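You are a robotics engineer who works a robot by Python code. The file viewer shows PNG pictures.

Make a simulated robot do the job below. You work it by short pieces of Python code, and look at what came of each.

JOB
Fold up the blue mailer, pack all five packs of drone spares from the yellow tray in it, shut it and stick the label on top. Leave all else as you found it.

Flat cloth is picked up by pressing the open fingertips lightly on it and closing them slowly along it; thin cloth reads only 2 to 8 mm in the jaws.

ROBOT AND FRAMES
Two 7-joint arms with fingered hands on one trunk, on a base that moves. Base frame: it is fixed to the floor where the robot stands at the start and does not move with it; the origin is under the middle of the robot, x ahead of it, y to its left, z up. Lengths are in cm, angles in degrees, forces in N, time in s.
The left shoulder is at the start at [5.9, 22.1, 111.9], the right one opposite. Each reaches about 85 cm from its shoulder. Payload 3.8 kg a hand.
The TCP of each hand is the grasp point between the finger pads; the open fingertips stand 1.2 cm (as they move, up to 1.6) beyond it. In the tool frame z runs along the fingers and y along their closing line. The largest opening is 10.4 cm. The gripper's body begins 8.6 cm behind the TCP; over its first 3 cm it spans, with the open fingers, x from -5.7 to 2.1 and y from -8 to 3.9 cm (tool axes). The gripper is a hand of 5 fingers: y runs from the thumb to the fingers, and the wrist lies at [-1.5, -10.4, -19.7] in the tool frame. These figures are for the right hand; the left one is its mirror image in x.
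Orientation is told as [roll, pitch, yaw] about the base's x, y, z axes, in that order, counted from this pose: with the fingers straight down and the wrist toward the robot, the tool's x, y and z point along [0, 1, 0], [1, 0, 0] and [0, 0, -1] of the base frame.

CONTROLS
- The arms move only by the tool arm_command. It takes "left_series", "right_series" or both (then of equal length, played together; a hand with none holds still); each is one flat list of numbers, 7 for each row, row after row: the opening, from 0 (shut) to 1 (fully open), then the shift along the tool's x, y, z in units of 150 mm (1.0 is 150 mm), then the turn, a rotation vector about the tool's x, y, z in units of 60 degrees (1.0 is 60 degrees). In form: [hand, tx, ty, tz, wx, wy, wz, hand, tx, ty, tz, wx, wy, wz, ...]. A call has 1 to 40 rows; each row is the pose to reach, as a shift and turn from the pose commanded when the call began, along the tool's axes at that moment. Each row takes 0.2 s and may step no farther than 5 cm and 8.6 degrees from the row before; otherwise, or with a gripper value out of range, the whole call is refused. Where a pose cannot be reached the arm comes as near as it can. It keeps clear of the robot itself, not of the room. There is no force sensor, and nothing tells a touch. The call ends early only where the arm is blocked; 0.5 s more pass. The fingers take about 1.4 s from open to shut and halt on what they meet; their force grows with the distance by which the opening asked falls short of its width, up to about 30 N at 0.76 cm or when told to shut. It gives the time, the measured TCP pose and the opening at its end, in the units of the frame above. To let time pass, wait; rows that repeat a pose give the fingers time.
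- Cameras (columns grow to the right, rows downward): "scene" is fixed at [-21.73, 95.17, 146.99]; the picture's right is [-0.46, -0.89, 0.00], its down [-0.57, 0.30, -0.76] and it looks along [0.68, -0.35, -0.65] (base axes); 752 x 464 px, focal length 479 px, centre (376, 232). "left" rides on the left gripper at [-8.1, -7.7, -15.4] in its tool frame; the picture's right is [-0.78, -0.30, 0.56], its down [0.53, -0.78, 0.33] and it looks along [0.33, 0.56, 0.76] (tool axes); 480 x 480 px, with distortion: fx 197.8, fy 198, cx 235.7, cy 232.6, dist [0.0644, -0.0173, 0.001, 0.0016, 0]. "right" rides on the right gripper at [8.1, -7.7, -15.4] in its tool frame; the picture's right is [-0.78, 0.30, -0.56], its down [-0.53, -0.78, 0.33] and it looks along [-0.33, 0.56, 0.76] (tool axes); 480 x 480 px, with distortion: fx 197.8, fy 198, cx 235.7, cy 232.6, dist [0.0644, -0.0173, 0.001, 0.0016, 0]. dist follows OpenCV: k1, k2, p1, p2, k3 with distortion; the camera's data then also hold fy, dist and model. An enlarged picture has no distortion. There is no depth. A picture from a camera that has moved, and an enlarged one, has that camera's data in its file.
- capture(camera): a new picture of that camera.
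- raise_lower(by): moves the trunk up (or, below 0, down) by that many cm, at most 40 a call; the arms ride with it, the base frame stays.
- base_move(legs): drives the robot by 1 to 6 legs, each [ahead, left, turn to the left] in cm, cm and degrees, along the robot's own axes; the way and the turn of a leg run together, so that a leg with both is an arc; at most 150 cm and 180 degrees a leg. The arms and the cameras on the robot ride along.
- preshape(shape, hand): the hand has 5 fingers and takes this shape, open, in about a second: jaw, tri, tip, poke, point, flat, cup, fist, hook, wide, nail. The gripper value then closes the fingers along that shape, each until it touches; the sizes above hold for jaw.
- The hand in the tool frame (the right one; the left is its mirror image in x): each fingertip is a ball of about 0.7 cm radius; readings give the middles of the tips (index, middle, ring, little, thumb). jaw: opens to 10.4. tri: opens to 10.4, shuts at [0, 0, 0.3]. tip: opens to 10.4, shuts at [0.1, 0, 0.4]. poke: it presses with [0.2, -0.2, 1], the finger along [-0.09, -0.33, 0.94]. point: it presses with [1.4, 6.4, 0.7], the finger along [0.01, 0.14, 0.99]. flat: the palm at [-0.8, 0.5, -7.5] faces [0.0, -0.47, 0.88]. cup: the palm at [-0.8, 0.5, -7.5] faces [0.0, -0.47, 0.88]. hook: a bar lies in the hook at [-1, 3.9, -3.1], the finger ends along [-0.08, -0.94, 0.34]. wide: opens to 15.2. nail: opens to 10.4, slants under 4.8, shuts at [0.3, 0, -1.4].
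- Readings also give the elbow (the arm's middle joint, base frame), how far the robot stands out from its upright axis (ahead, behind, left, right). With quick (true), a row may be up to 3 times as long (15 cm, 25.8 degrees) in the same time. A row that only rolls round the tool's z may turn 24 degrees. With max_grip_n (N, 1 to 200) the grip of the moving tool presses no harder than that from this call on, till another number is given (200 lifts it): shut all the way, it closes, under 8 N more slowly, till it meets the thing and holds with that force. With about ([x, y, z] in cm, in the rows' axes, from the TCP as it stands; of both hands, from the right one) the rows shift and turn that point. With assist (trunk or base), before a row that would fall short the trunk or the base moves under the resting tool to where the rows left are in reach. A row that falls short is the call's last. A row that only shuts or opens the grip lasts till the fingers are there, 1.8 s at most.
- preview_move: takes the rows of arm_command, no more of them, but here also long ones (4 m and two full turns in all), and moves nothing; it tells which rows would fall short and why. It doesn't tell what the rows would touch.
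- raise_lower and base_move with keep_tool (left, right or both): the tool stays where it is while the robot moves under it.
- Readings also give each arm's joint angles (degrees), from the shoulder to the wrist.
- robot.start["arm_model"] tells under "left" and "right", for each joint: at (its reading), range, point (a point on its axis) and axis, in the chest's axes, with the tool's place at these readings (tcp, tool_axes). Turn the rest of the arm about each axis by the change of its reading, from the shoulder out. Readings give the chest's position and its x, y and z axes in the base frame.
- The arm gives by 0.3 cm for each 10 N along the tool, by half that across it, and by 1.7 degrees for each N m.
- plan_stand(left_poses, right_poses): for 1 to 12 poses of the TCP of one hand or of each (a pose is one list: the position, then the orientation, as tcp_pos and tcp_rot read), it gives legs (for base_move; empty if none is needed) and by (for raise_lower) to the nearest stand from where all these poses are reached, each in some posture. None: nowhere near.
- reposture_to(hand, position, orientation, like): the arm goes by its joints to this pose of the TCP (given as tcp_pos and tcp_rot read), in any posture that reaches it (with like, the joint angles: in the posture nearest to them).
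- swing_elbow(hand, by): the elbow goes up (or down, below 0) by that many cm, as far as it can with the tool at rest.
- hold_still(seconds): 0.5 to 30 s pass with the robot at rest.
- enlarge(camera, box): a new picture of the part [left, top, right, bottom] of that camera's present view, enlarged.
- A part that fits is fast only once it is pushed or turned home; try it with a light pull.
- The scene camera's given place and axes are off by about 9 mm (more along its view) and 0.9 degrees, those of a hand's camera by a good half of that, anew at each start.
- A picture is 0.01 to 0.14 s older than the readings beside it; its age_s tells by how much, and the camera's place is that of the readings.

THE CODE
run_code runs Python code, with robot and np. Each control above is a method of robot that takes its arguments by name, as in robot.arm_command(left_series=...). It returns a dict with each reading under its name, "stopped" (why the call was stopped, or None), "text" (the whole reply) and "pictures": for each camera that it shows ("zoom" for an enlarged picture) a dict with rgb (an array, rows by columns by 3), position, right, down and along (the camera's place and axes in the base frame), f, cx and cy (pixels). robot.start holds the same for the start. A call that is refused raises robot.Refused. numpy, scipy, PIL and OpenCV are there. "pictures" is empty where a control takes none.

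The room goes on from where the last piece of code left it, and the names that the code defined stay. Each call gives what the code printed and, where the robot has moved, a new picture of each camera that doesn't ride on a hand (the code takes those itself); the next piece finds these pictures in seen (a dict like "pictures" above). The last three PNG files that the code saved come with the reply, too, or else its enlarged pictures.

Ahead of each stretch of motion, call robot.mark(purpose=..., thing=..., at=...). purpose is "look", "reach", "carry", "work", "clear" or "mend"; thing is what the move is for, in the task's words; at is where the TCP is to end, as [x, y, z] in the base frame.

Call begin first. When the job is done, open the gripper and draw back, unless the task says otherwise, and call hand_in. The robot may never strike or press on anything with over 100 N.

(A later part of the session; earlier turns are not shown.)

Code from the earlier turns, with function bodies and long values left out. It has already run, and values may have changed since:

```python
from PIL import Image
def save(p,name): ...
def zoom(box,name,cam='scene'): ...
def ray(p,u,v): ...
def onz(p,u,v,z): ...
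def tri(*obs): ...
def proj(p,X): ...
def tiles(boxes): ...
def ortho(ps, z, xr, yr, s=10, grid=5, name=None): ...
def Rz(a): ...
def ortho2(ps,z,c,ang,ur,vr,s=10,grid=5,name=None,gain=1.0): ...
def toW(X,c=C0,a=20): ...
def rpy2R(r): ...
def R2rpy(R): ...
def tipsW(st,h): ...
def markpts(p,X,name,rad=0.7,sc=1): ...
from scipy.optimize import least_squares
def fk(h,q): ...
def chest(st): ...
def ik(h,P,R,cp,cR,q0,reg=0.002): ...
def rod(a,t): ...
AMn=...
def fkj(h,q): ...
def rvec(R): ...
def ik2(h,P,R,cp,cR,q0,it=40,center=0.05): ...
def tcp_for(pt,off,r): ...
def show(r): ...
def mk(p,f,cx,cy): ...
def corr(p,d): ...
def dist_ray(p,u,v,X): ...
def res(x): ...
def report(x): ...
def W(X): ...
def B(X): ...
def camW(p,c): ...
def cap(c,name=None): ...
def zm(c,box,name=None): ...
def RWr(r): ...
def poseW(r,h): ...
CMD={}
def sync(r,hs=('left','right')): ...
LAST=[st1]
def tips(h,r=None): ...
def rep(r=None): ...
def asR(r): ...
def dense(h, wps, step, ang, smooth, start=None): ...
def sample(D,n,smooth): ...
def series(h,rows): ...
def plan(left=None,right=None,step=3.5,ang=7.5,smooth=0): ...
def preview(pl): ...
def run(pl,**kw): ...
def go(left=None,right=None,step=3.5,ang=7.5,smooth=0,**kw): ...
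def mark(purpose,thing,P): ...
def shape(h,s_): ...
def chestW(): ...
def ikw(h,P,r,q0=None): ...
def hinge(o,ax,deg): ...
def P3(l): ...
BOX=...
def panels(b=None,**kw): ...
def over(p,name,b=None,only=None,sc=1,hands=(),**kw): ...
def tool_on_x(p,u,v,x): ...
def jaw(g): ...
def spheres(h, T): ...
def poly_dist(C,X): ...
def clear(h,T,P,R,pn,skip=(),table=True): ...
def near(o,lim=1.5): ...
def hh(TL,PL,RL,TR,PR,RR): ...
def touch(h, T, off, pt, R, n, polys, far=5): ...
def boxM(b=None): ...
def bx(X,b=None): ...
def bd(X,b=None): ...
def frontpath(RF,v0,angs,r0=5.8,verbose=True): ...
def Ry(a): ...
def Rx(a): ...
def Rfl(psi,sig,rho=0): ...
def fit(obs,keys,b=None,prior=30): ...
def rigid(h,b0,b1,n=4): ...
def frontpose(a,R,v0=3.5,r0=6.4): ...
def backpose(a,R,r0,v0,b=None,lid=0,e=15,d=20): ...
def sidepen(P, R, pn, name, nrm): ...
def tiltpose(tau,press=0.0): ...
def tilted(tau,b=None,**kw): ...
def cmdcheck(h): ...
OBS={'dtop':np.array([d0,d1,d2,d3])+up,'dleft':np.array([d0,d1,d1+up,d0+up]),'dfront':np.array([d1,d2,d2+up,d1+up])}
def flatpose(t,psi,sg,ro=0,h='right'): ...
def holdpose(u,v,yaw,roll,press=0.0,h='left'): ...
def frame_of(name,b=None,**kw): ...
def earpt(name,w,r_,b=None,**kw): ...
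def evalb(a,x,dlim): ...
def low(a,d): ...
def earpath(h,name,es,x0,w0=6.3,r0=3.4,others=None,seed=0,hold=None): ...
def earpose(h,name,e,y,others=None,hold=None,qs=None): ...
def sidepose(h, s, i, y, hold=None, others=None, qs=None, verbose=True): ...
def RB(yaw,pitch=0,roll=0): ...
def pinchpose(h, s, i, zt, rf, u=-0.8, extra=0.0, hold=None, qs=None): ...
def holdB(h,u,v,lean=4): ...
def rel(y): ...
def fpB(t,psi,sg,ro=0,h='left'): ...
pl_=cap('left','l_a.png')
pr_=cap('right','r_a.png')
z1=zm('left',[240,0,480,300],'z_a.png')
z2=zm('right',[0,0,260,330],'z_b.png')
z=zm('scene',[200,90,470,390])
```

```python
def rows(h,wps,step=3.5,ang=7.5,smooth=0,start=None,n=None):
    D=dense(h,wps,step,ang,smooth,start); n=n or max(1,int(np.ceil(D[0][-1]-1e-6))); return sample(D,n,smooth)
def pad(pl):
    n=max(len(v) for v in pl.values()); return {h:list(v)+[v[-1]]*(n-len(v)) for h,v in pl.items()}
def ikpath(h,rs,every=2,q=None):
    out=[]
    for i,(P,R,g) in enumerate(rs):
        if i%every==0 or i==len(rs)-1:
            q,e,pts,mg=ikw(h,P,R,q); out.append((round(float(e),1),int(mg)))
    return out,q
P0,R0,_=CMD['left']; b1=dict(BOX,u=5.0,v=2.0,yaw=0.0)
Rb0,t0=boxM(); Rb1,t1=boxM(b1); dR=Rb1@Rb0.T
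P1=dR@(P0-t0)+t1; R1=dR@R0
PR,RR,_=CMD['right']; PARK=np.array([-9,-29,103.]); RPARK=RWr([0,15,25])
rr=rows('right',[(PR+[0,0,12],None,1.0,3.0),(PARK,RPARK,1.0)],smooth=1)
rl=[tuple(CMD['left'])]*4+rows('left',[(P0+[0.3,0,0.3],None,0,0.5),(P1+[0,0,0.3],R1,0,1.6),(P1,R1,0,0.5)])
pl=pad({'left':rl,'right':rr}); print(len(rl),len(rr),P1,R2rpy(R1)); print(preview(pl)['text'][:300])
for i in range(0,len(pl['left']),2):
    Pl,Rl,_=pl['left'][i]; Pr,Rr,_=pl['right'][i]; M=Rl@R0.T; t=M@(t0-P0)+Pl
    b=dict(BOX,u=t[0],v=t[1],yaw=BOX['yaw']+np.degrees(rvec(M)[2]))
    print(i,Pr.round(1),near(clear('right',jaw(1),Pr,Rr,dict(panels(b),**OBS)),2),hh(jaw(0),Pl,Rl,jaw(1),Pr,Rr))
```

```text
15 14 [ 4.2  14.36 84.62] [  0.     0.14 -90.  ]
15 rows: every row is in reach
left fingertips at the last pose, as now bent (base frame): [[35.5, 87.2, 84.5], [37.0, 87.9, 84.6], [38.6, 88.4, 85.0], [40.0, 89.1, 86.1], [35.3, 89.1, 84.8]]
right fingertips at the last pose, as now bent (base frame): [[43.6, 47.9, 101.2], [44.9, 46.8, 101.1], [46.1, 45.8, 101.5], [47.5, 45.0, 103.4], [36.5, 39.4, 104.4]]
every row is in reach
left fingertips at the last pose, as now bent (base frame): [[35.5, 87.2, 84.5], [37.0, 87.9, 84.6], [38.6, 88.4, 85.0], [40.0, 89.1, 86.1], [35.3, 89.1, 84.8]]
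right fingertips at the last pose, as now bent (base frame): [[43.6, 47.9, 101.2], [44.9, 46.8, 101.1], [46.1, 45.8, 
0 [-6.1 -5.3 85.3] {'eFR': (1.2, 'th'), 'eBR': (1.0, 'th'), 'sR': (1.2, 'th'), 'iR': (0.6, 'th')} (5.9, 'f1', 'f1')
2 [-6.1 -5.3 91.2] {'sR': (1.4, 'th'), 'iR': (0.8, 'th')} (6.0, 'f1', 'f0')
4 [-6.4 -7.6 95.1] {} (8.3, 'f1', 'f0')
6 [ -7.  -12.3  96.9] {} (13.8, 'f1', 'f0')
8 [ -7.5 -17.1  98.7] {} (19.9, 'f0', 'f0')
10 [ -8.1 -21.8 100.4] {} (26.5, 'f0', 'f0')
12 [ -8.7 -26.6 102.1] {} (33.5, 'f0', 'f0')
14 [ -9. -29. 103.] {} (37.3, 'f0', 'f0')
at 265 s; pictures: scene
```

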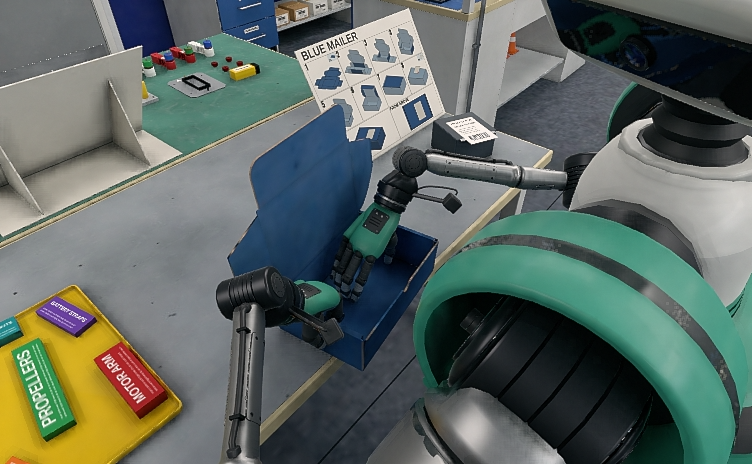

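```python
mark('carry','blue mailer',P1)
r=run(pl); rep(r); BOX.update(u=5.0,v=2.0,yaw=0.0)
ps=cap('scene'); z=zm('scene',[130,60,430,380]); over(z,'z_a.png',only=('front','back','lid','tuck','dL','dR','sL','sR'),sc=2)
pl_=cap('left','l_a.png'); pr_=cap('right','r_a.png')
```

```text
left [ 4.16 14.34 84.89] [  0.    0.2 -90.2] err [-0.04 -0.02  0.27] 0.2 w 1.04 jaw q [ 44  33 -38  80  80 -82 -66] elb [-25.  36. 102.]
right [ -8.92 -28.87 103.31] [ 0.1 14.9 25. ] err [0.08 0.13 0.31] 0.1 w 9.65 jaw q [ 20  67   1 129  77 -95  14] elb [-37. -49. 110.]
t 268.5 stopped None
at 270 s; pictures: scene, z_a.png, l_a.png, r_a.png
```

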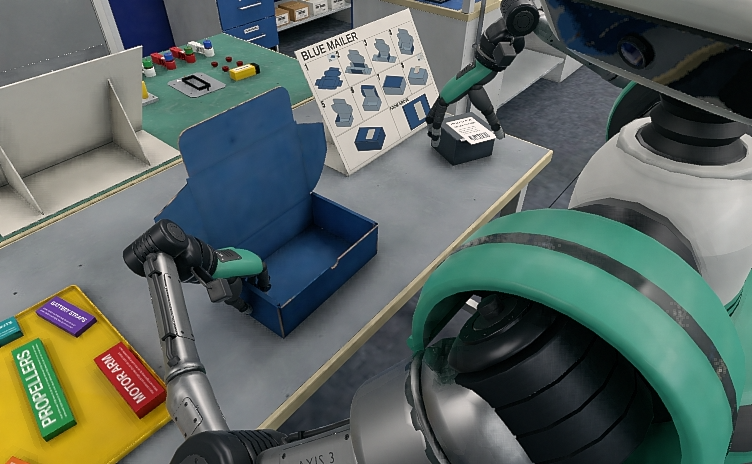

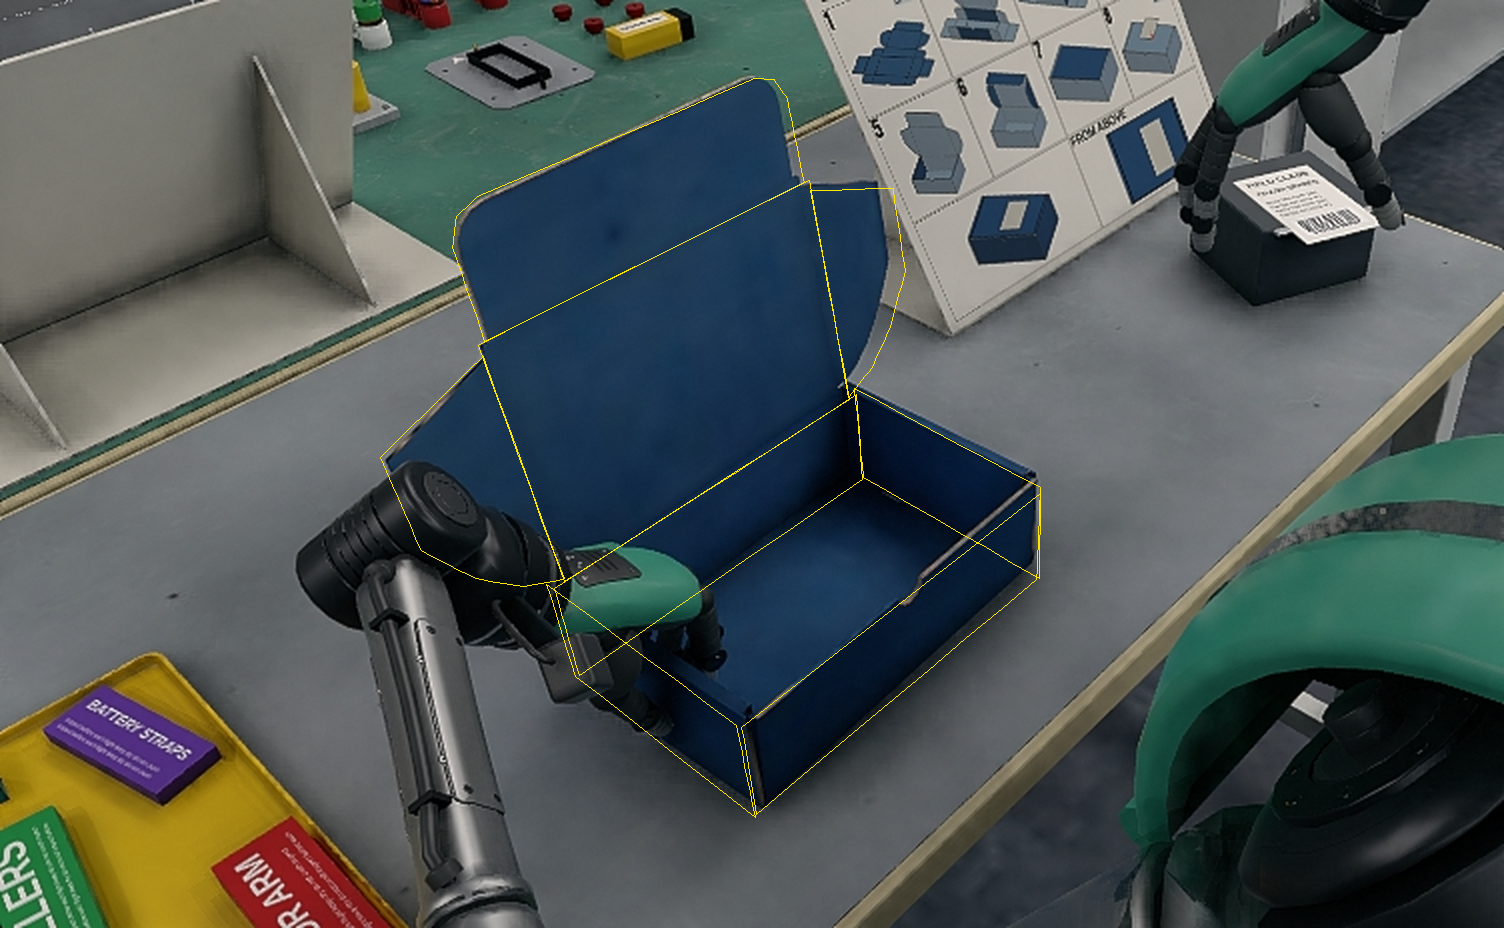

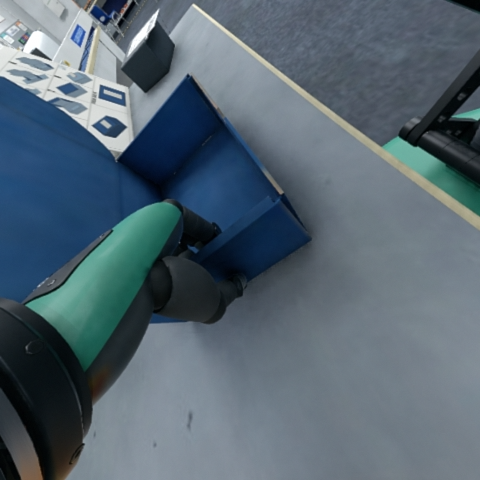

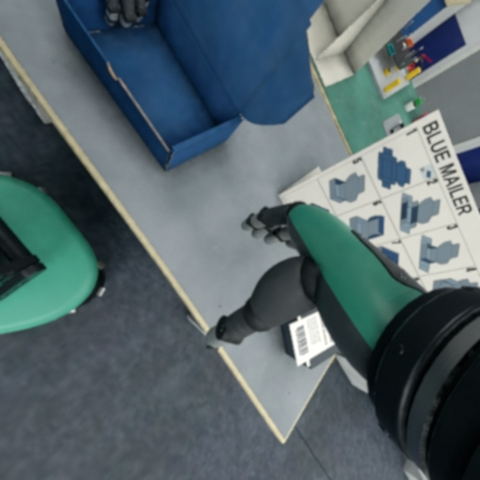

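```python
print(AMn['left']['rg'])
def ikd(h,P,R,du=0,dv=0,dz=0,q0=None):
    c,Rc=chestW(); q=LAST[0][h+'_joint angles'] if q0 is None else q0
    q,e,pts,mg=ik2(h,P,asR(R),c+[du,dv,dz],Rc,q,it=70); return q,e,pts,mg
packs={'arm':(8.2,34.3,-2),'prop':(17.6,43.2,-8.5),'strap':(28.2,35,11.5),'nuts':(32.1,43.8,85),'feet':(4.5,51,22)}
for du in (9,):
  for n,(u,v,a) in packs.items():
    for y in (a-90,a+90):
        if abs(y)>130: continue
        for tl in (0,12):
            R=Ry(-tl)@RWr([0,0,y]); q,e,pts,mg=ikd('left',[u,v,83.5],R,du)
            print(du,n,y,tl,'e %.1f mg %d'%(e,mg),q.round(0),'elb',pts[3].round(0),'wr',pts[5].round(0))
print((Ry(-12)@RWr([0,0,0]))[:,2])
z=zm('scene',[0,270,200,464],'z_a.png')
```

```text
[[ -66.  170.]
 [ -23.  147.]
 [-147.  147.]
 [   2.  144.]
 [-164.  164.]
 [-115.  115.]
 [-172.  172.]]
9 arm -92 0 e 0.0 mg 32 [ 40.  58. -40.  76. 103. -82. -90.] elb [-23.  46. 108.] wr [ 10.  45. 103.]
9 arm -92 12 e 0.0 mg 41 [ 23.  60. -23.  87.  99. -74. -94.] elb [-27.  47. 107.] wr [  6.  45. 103.]
9 arm 88 0 e 0.0 mg 13 [  18.   -7.    8.  101.  -46. -102.   66.] elb [-25.  19.  93.] wr [  6.  24. 103.]
9 arm 88 12 e 0.0 mg 19 [ 10.  -2.   4. 110. -38. -96.  77.] elb [-29.  21.  92.] wr [  2.  24. 102.]
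9 prop -98.5 0 e 2.7 mg 1 [  76.   30.  -40.    3.   76.  -97. -129.] elb [ -8.  35. 114.] wr [ 18.  52. 105.]
9 prop -98.5 12 e 0.0 mg 21 [  65.   39.  -41.   24.   91.  -91. -128.] elb [-12.  39. 111.] wr [ 16.  53. 103.]
9 prop 81.5 0 e 0.0 mg 19 [ 34.  19.  -3.  75. -18. -95.  73.] elb [-18.  31.  98.] wr [ 15.  33. 103.]
9 prop 81.5 12 e 0.0 mg 29 [ 25.  13.   5.  86. -23. -86.  75.] elb [-21.  29.  95.] wr [ 11.  33. 102.]
9 strap -78.5 0 e 5.1 mg 1 [  78.   21.  -36.    3.   77.  -81. -106.] elb [ -7.  31. 115.] wr [ 22.  43. 105.]
9 strap -78.5 12 e 2.3 mg 1 [  76.   22.  -29.    3.   77.  -75. -115.] elb [ -7.  31. 114.] wr [ 21.  44. 103.]
9 strap 101.5 0 e 31.0 mg 1 [  86.   15. -119.   27.   80.  -84. -171.] elb [ -6.  27. 115.] wr [ 25.  25. 104.]
9 strap 101.5 12 e 23.2 mg 1 [  92.   22. -128.   45.   81.  -74. -171.] elb [ -6.  31. 117.] wr [ 23.  25. 103.]
9 nuts -5 0 e 0.9 mg 9 [ 72.  25. -28.  11.  57. -45. -35.] elb [ -8.  33. 112.] wr [ 21.  46. 103.]
9 nuts -5 12 e 0.0 mg 34 [ 54.  32. -22.  37.  59. -39. -31.] elb [-13.  37. 106.] wr [ 18.  46. 101.]
9 feet -68 0 e 0.0 mg 32 [ 21.  64. -13.  63. 103. -83. -92.] elb [-28.  48. 109.] wr [  2.  61. 103.]
9 feet -68 12 e 0.0 mg 37 [  3.  59.   9.  71. 101. -78. -99.] elb [-32.  47. 106.] wr [ -2.  61. 102.]
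9 feet 112 0 e 20.1 mg 1 [ 113.   65. -142.   92.   71.  -82. -171.] elb [-20.  48. 122.] wr [  6.  41. 104.]
9 feet 112 12 e 16.8 mg 1 [ 106.   76. -132.  101.   57.  -80. -171.] elb [-25.  50. 120.] wr [  2.  41. 103.]
[ 0.21  0.   -0.98]
at 272 s; pictures: z_a.png
```

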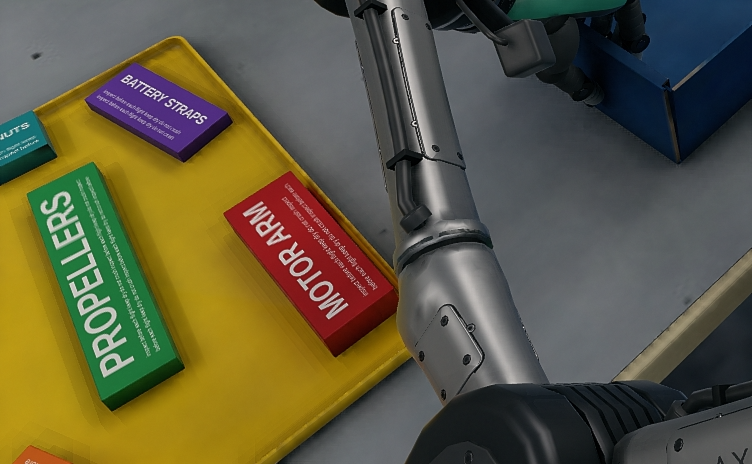

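```python
def sym(p1,a,p2,b):
    d1=ray(p1,*a); d2=ray(p2,*b); d1=d1[1] if isinstance(d1,tuple) else d1; d2=d2[1] if isinstance(d2,tuple) else d2
    def f(x):
        A=p1['position']+x[0]*d1; C=p2['position']+x[1]*d2; return [A[0]-C[0],A[2]-C[2],A[1]+C[1]+0.5]
    s=least_squares(f,[40,40]); return (p1['position']+s.x[0]*d1).round(1),(p2['position']+s.x[1]*d2).round(1),s.fun.round(1)
print('hip front',sym(z1,(295,85),z2,(173,50))); print('ankle',sym(z1,(306,280),z2,(133,238)))
P,R,_=CMD['left']; HOV=np.array([3,41,99.]); RH=Ry(-12)@RWr([0,0,-90])
rl=rows('left',[(P+[0,0,-0.2],R,0.1,0.2),(P+[0,0,-0.2],R,0.45),(P+[0,0,3],R,0.65,2),(P+[-0.5,0,9],R,0.7,3),(P+[-1.5,8,12.5],None,0.7),(HOV,RH,0.7)],smooth=0)
pl={'left':rl}; print(len(rl),preview(pl)['text'][:60])
for P_,R_,g_ in rl[::2]: print(P_.round(1),round(g_,2),near(clear('left',jaw(g_),P_,R_,panels()),1.5))
```

```text
hip front (array([-33. , -14.2,  76.5]), array([-33. ,  13.8,  76.7]), array([ 0. , -0.2,  0.1]))
ankle (array([-32.5, -13.2,  46.8]), array([-32.6,  12.8,  46.9]), array([ 0.1, -0.1,  0.1]))
15 rows: every row is in reach
left fingertips at the last pose, as now bent (base frame): [[24.4, 111.4, 98.8], [25.5, 111.8, 99.3], [27.1, 112.5, 100.0], [28.2, 113.0, 101.4], [23.9, 113.1, 99.2]]
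15 every row is in reach
left fingertips at the last pose, as n
[ 4.2 14.4 84.4] 0.1 {'base': (1.0, 'f1'), 'eFL': (0.3, 'th'), 'eBL': (0.6, 'f1'), 'sL': (0.1, 'th'), 'iL': (0.2, 'f1'), 'table': (1.3, 'th')}
[ 4.2 14.4 84.4] 0.39 {'base': (1.0, 'f1'), 'eFL': (1.2, 'th'), 'sL': (0.8, 'th'), 'iL': (1.4, 'th'), 'table': (1.3, 'f1')}
[ 4.2 14.4 87.6] 0.65 {}
[ 3.7 14.4 93.5] 0.7 {}
[ 2.9 20.5 96.3] 0.7 {}
[ 2.8 27.3 97.6] 0.7 {}
[ 2.9 34.1 98.3] 0.7 {}
[ 3. 41. 99.] 0.7 {}
at 274 s; pictures: scene
```

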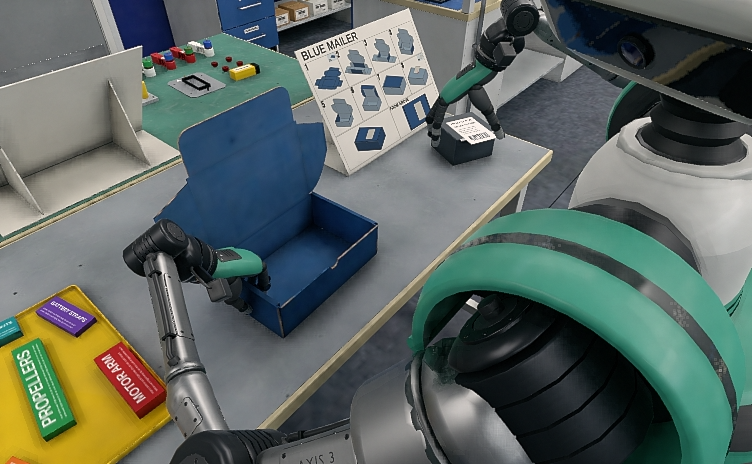

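```python
sA=zm('scene',[0,275,120,350]); sB=zm('scene',[80,330,200,440]); sC=zm('scene',[0,330,110,464]); sT=z
mark('clear','blue mailer',HOV)
r=run(pl); rep(r)
lT=cap('left','l_a.png')
z=zm('scene',[130,60,430,380]); over(z,'z_a.png',only=('front','back','lid','tuck','dL','dR','sL','sR'),sc=2)
_=zm('right',[40,0,260,180],'z_b.png')
```

```text
left [ 2.9  40.93 99.3 ] [ 11.9   0.1 -90. ] err [-0.1  -0.07  0.3 ] 0.1 w 7.63 jaw q [ 44  59 -16  76  97 -98 -89] elb [-31.  47. 110.]
right [ -8.96 -28.74 103.19] [ 0.1 14.8 25. ] err [0.04 0.26 0.19] 0.2 w 9.65 jaw q [ 21  67   0 129  77 -95  14] elb [-37. -49. 110.]
t 284.6 stopped None
at 286 s; pictures: scene, l_a.png, z_a.png, z_b.png
```

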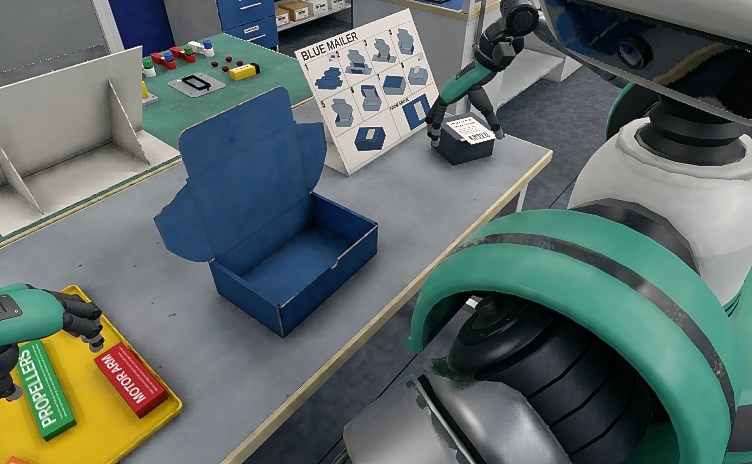

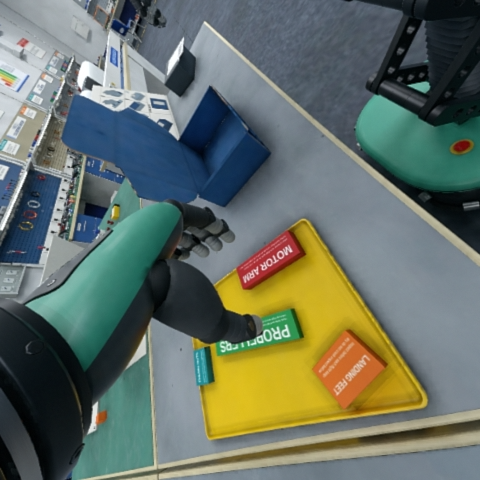

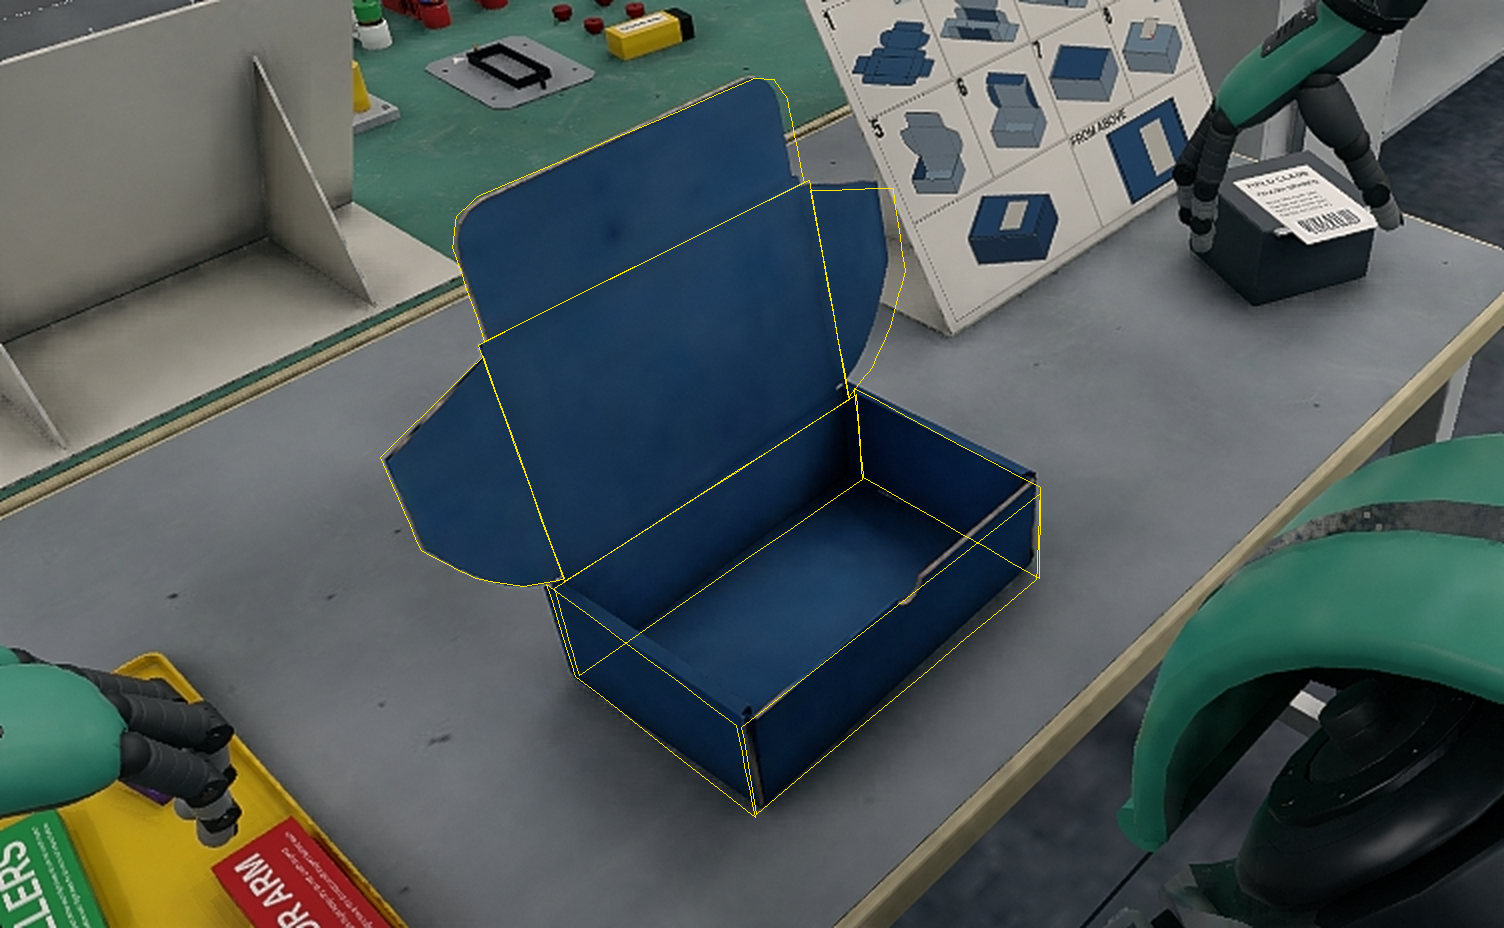

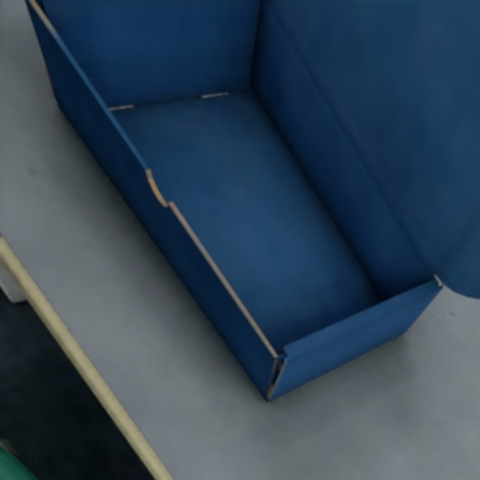

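```python
lA=zm('left',[300,310,440,450]); lB=zm('left',[215,205,325,315]); lC=zm('left',[185,290,315,420])
def up(p,name,k=2,gain=1.0):
    I=Image.fromarray(np.clip(p['rgb']*gain,0,255).astype(np.uint8)); I.resize((I.width*k,I.height*k),Image.LANCZOS).save(name)
up(lA,'z_a.png'); up(lB,'z_b.png'); up(lC,'z_c.png')
```

```text
at 288 s; pictures: z_a.png, z_b.png, z_c.png
```

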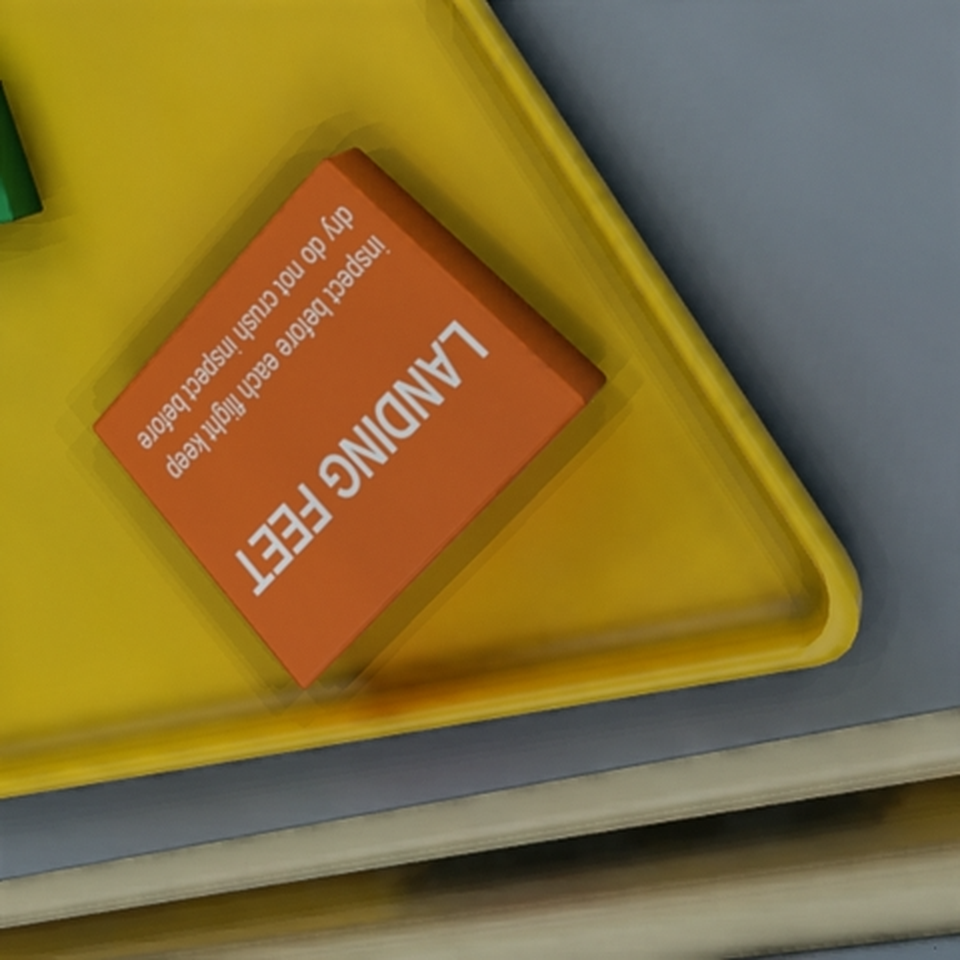

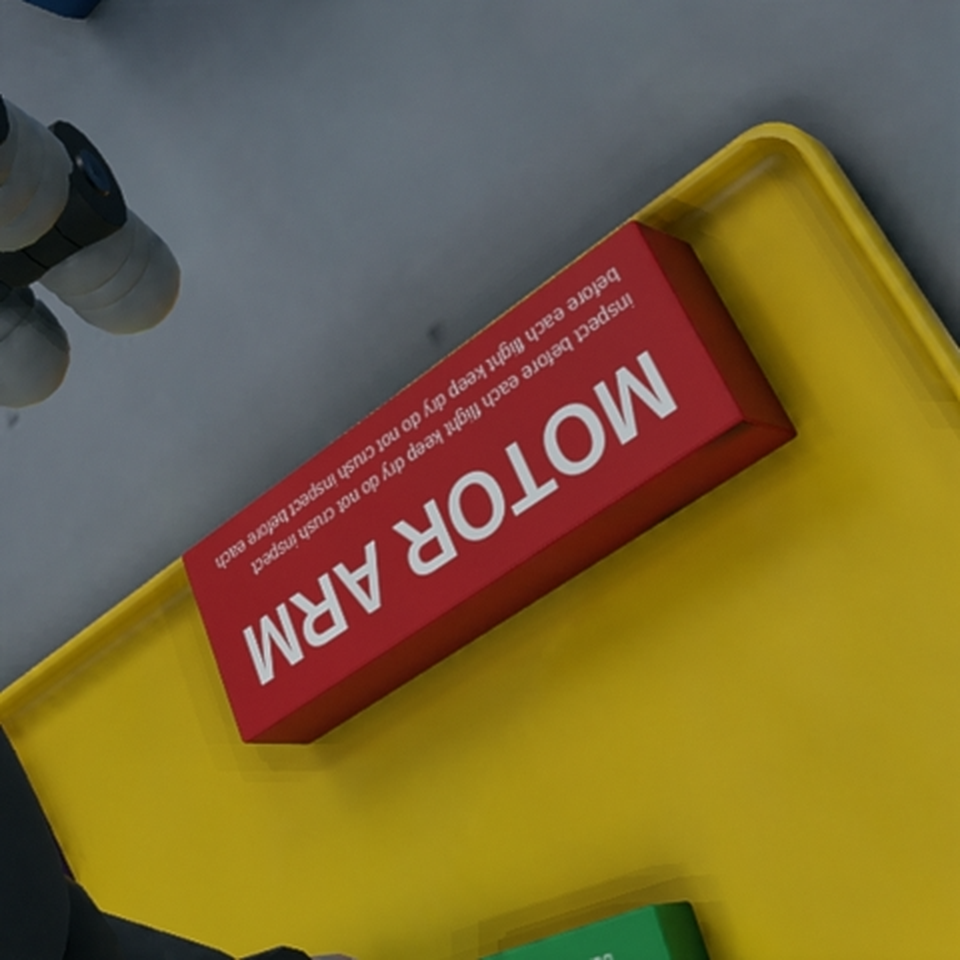

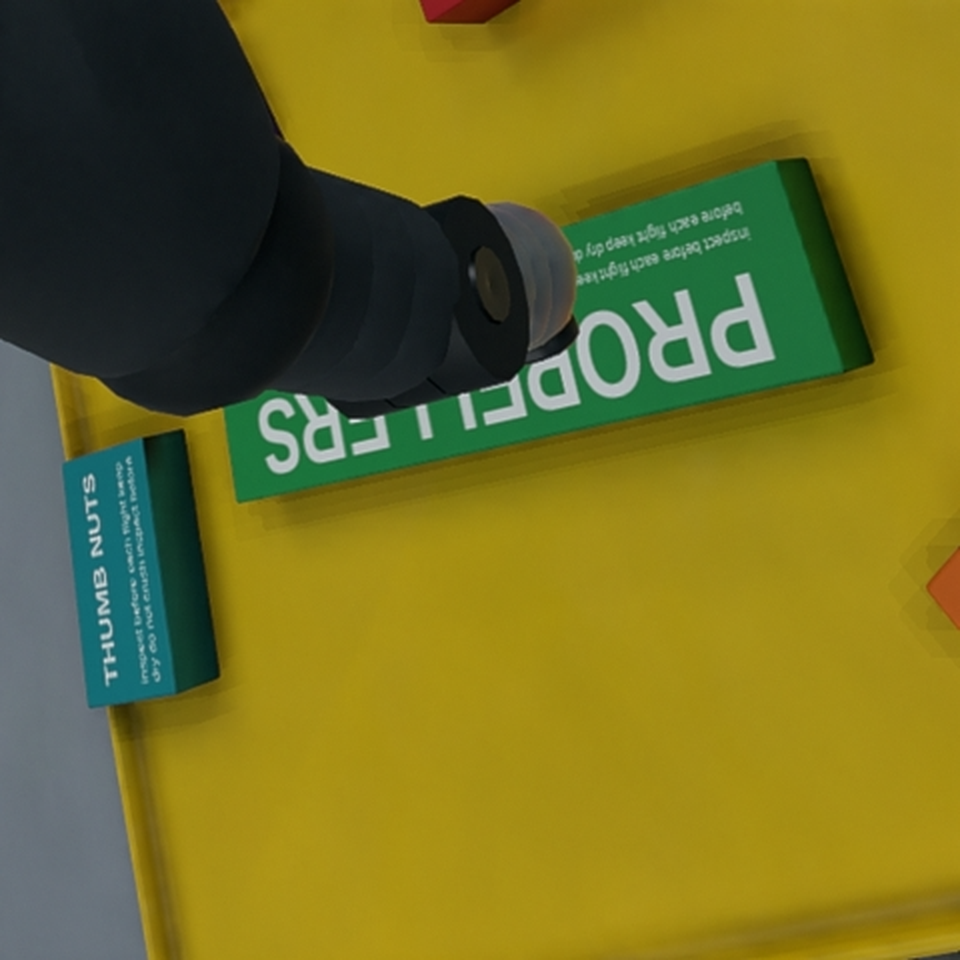

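```python
h_=lambda x,y:(x/2,y/2)
def T2(a,pa,b,pb):
    X,e=tri((a,*pa),(b,*pb)); return X.round(2),round(float(e[0]),2)
print('arm top', T2(lB,h_(745,420),sT,(323,338)), T2(lB,h_(242,742),sT,(223,213)), T2(lB,h_(182,555),sT,(291,171)), T2(lB,h_(637,222),sT,(397,290)))
print('arm bottom', T2(lB,h_(797,435),sT,(336,356)))
print('prop top',T2(lC,h_(843,373),sT,(101,400)),T2(lC,h_(775,160),sT,(180,359)),T2(lC,h_(238,501),sT,(27,193)))
print('prop bot',T2(lC,h_(875,362),sT,(111,411)),T2(lC,h_(806,157),sT,(185,367)))
print('nuts top',T2(lC,h_(143,438),sT,(50,144)),T2(lC,h_(63,462),sT,(33,111)),'bot',T2(lC,h_(184,429),sT,(57,156)))
print('feet top',T2(lA,h_(93,428),sT,(30,446)))
for zt in (83.8,84.0,84.3): print(zt,[onz(lA,*h_(*p),zt).round(2)[:2] for p in [(330,160),(585,403),(305,690),(93,428)]])
print('feet bottom',[onz(lA,*h_(*p),82.3).round(2)[:2] for p in [(357,147),(607,378)]])
print('tray corner',T2(lB,h_(775,122),sT,(415,352)))
ortho2([lT],83.0,(0,0),0,(-5,40),(27,60),20,name='z_a.png'); ortho2([sT],83.0,(0,0),0,(-5,40),(27,60),20,name='z_b.png')
```

```text
arm top (array([ 1.47, 36.76, 85.06]), 0.06) (array([14.15, 36.34, 85.19]), 0.03) (array([14.13, 31.89, 84.99]), 0.01) (array([ 1.47, 32.16, 84.44]), 0.02)
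arm bottom (array([ 1.54, 36.67, 82.84]), 0.03)
prop top (array([ 7.93, 46.55, 84.62]), 0.01) (array([ 7.8 , 42.59, 83.67]), 0.04) (array([26.04, 43.65, 84.42]), 0.14)
prop bot (array([ 7.86, 46.54, 83.44]), 0.02) (array([ 7.41, 42.69, 83.22]), 0.02)
nuts top (array([29.59, 41.08, 84.13]), 0.06) (array([33.02, 40.64, 84.51]), 0.11) bot (array([29.27, 41.16, 83.06]), 0.16)
feet top (array([ 8.12, 50.04, 84.74]), 0.06)
83.8 [array([ 2.09, 47.61]), array([ 0.56, 51.77]), array([ 7.07, 54.25]), array([ 8.69, 50.05])]
84.0 [array([ 2.02, 47.62]), array([ 0.5 , 51.74]), array([ 6.96, 54.2 ]), array([ 8.57, 50.03])]
84.3 [array([ 1.91, 47.62]), array([ 0.4, 51.7]), array([ 6.8 , 54.14]), array([ 8.4 , 50.02])]
feet bottom [array([ 2.06, 47.56]), array([ 0.49, 51.73])]
tray corner (array([-2.3 , 33.18, 84.69]), 0.82)
at 288 s; pictures: z_a.png, z_b.png
```

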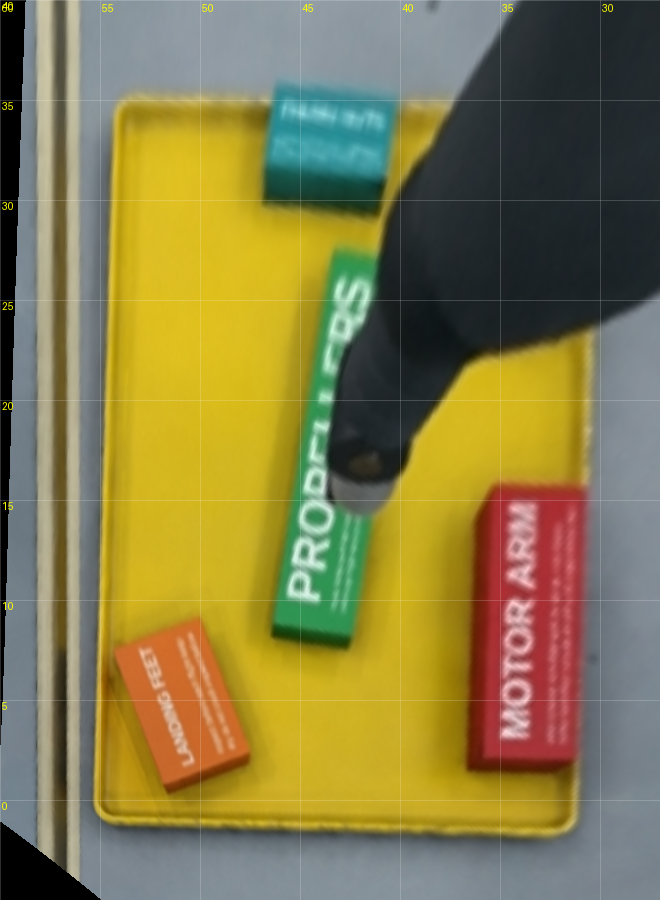

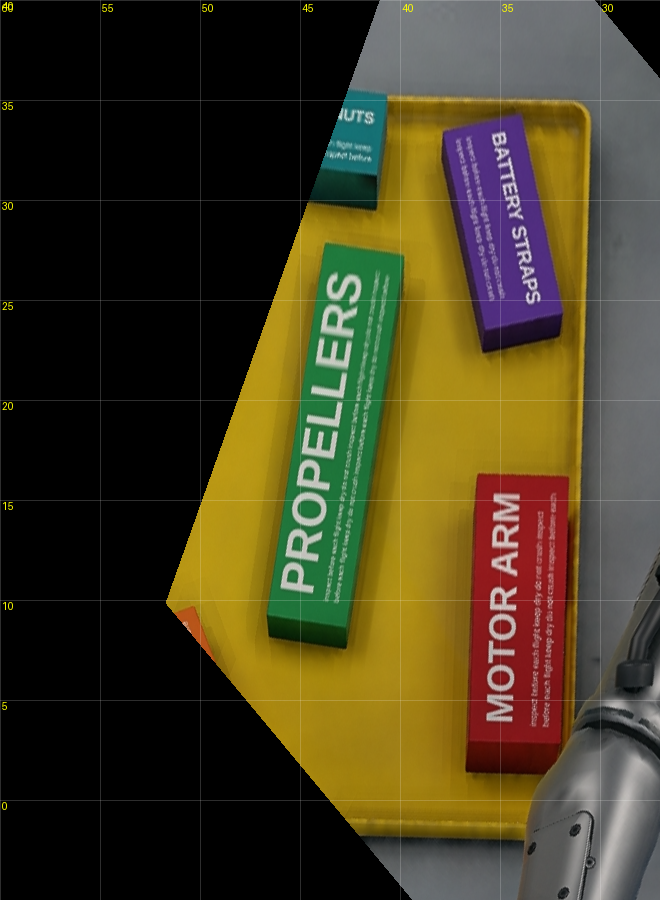

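```python
def vedge(p,bot,top,z0=82.3):
    X=onz(p,*bot,z0); zs=np.linspace(z0,z0+4,401); d=[np.linalg.norm(onz(p,*top,z)[:2]-X[:2]) for z in zs]; i=int(np.argmin(d)); return X.round(2)[:2],round(zs[i],2),round(d[i],2)
print('arm',vedge(lB,h_(797,435),h_(745,420)),vedge(lB,h_(310,742),h_(242,742)),vedge(lB,h_(688,243),h_(637,222)),vedge(sT,(336,356),(323,338)))
print('prop',vedge(lC,h_(875,362),h_(843,373)),vedge(lC,h_(806,157),h_(775,160)),vedge(sT,(111,411),(101,400)),vedge(sT,(185,367),(180,359)))
print('nuts',vedge(lC,h_(184,429),h_(143,438)),vedge(lC,h_(219,677),h_(176,694)),vedge(sT,(57,156),(50,144)))
print('feet',vedge(lA,h_(357,147),h_(330,160)),vedge(lA,h_(607,378),h_(585,403)))
print('strap',vedge(sT,(183,162),(178,152)),vedge(sT,(232,122),(227,112)))
for du in (0,4,8,11): print(du,near(clear('right',jaw(1),CMD['right'][0]+[du,0,0],CMD['right'][1],dict(panels(),**OBS)),6),near(clear('left',jaw(1),CMD['left'][0]+[du,0,0],CMD['left'][1],dict(panels(),**OBS)),6))
mark('reach','propellers pack',HOV+[11,0,0])
r=robot.base_move(legs=[[11,0,0]]); LAST[0]=r; print(r['stopped']); sync(r); rep(r); print(cmdcheck('left'),cmdcheck('right'),chestW()[0])
lT2=cap('left','l_a.png')
```

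```text
arm (array([ 1.69, 36.49]), np.float64(84.29), np.float64(0.01)) (array([14.64, 36.03]), np.float64(84.51), np.float64(0.04)) (array([ 1.55, 32.01]), np.float64(84.22), np.float64(0.01)) (array([ 1.96, 36.6 ]), np.float64(84.48), np.float64(0.07))
prop (array([ 8.49, 46.46]), np.float64(83.65), np.float64(0.03)) (array([ 7.88, 42.53]), np.float64(83.58), np.float64(0.01)) (array([ 8.8 , 46.64]), np.float64(83.6), np.float64(0.01)) (array([ 8.19, 42.68]), np.float64(83.16), np.float64(0.05))
nuts (array([29.97, 40.97]), np.float64(83.77), np.float64(0.01)) (array([30.77, 46.89]), np.float64(83.77), np.float64(0.03)) (array([30.4 , 41.18]), np.float64(83.53), np.float64(0.1))
feet (array([ 2.06, 47.56]), np.float64(83.87), np.float64(0.06)) (array([ 0.49, 51.73]), np.float64(84.02), np.float64(0.01))
strap (array([23.18, 35.83]), np.float64(83.34), np.float64(0.08)) (array([24.  , 31.97]), np.float64(83.37), np.float64(0.05))
0 {} {}
4 {} {}
8 {} {}
11 {} {}
None
left [13.73 40.87 99.34] [ 11.9   0.3 -89.9] err [0. 0. 0.] 0.0 w 7.63 jaw q [ 44  59 -16  77  97 -97 -89] elb [-20.  47. 110.]
right [  2.   -28.81 103.3 ] [ 0.1 14.8 25.2] err [0. 0. 0.] 0.0 w 9.65 jaw q [ 21  67   0 129  77 -95  14] elb [-26. -49. 111.]
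t 290.0 stopped None
(array([-0.02,  0.09,  0.02]), np.float64(0.0770872499961591)) (array([-0.09,  0.04, -0.08]), np.float64(0.08169528764085925)) [-36.3   -0.23 120.89]
at 290 s; pictures: scene, l_a.png
```

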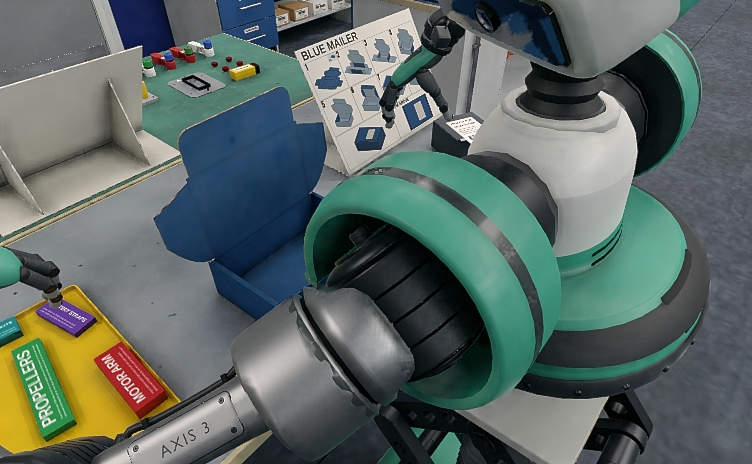

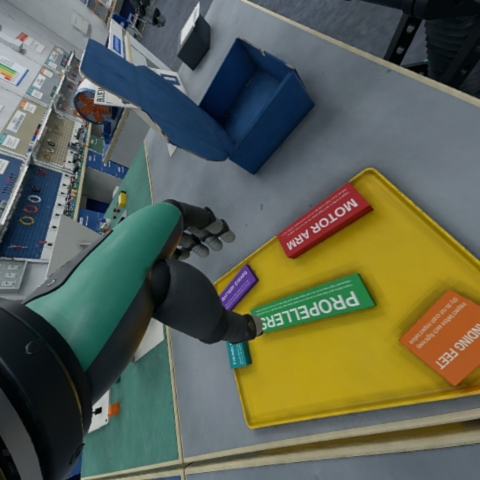

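```python
mB=zm('left',[270,155,390,275]); mC=zm('left',[205,255,385,375]); mA=zm('left',[380,270,480,400])
up(mB,'z_a.png'); up(mC,'z_b.png'); up(mA,'z_c.png')
```

```text
at 292 s; pictures: z_a.png, z_b.png, z_c.png
```

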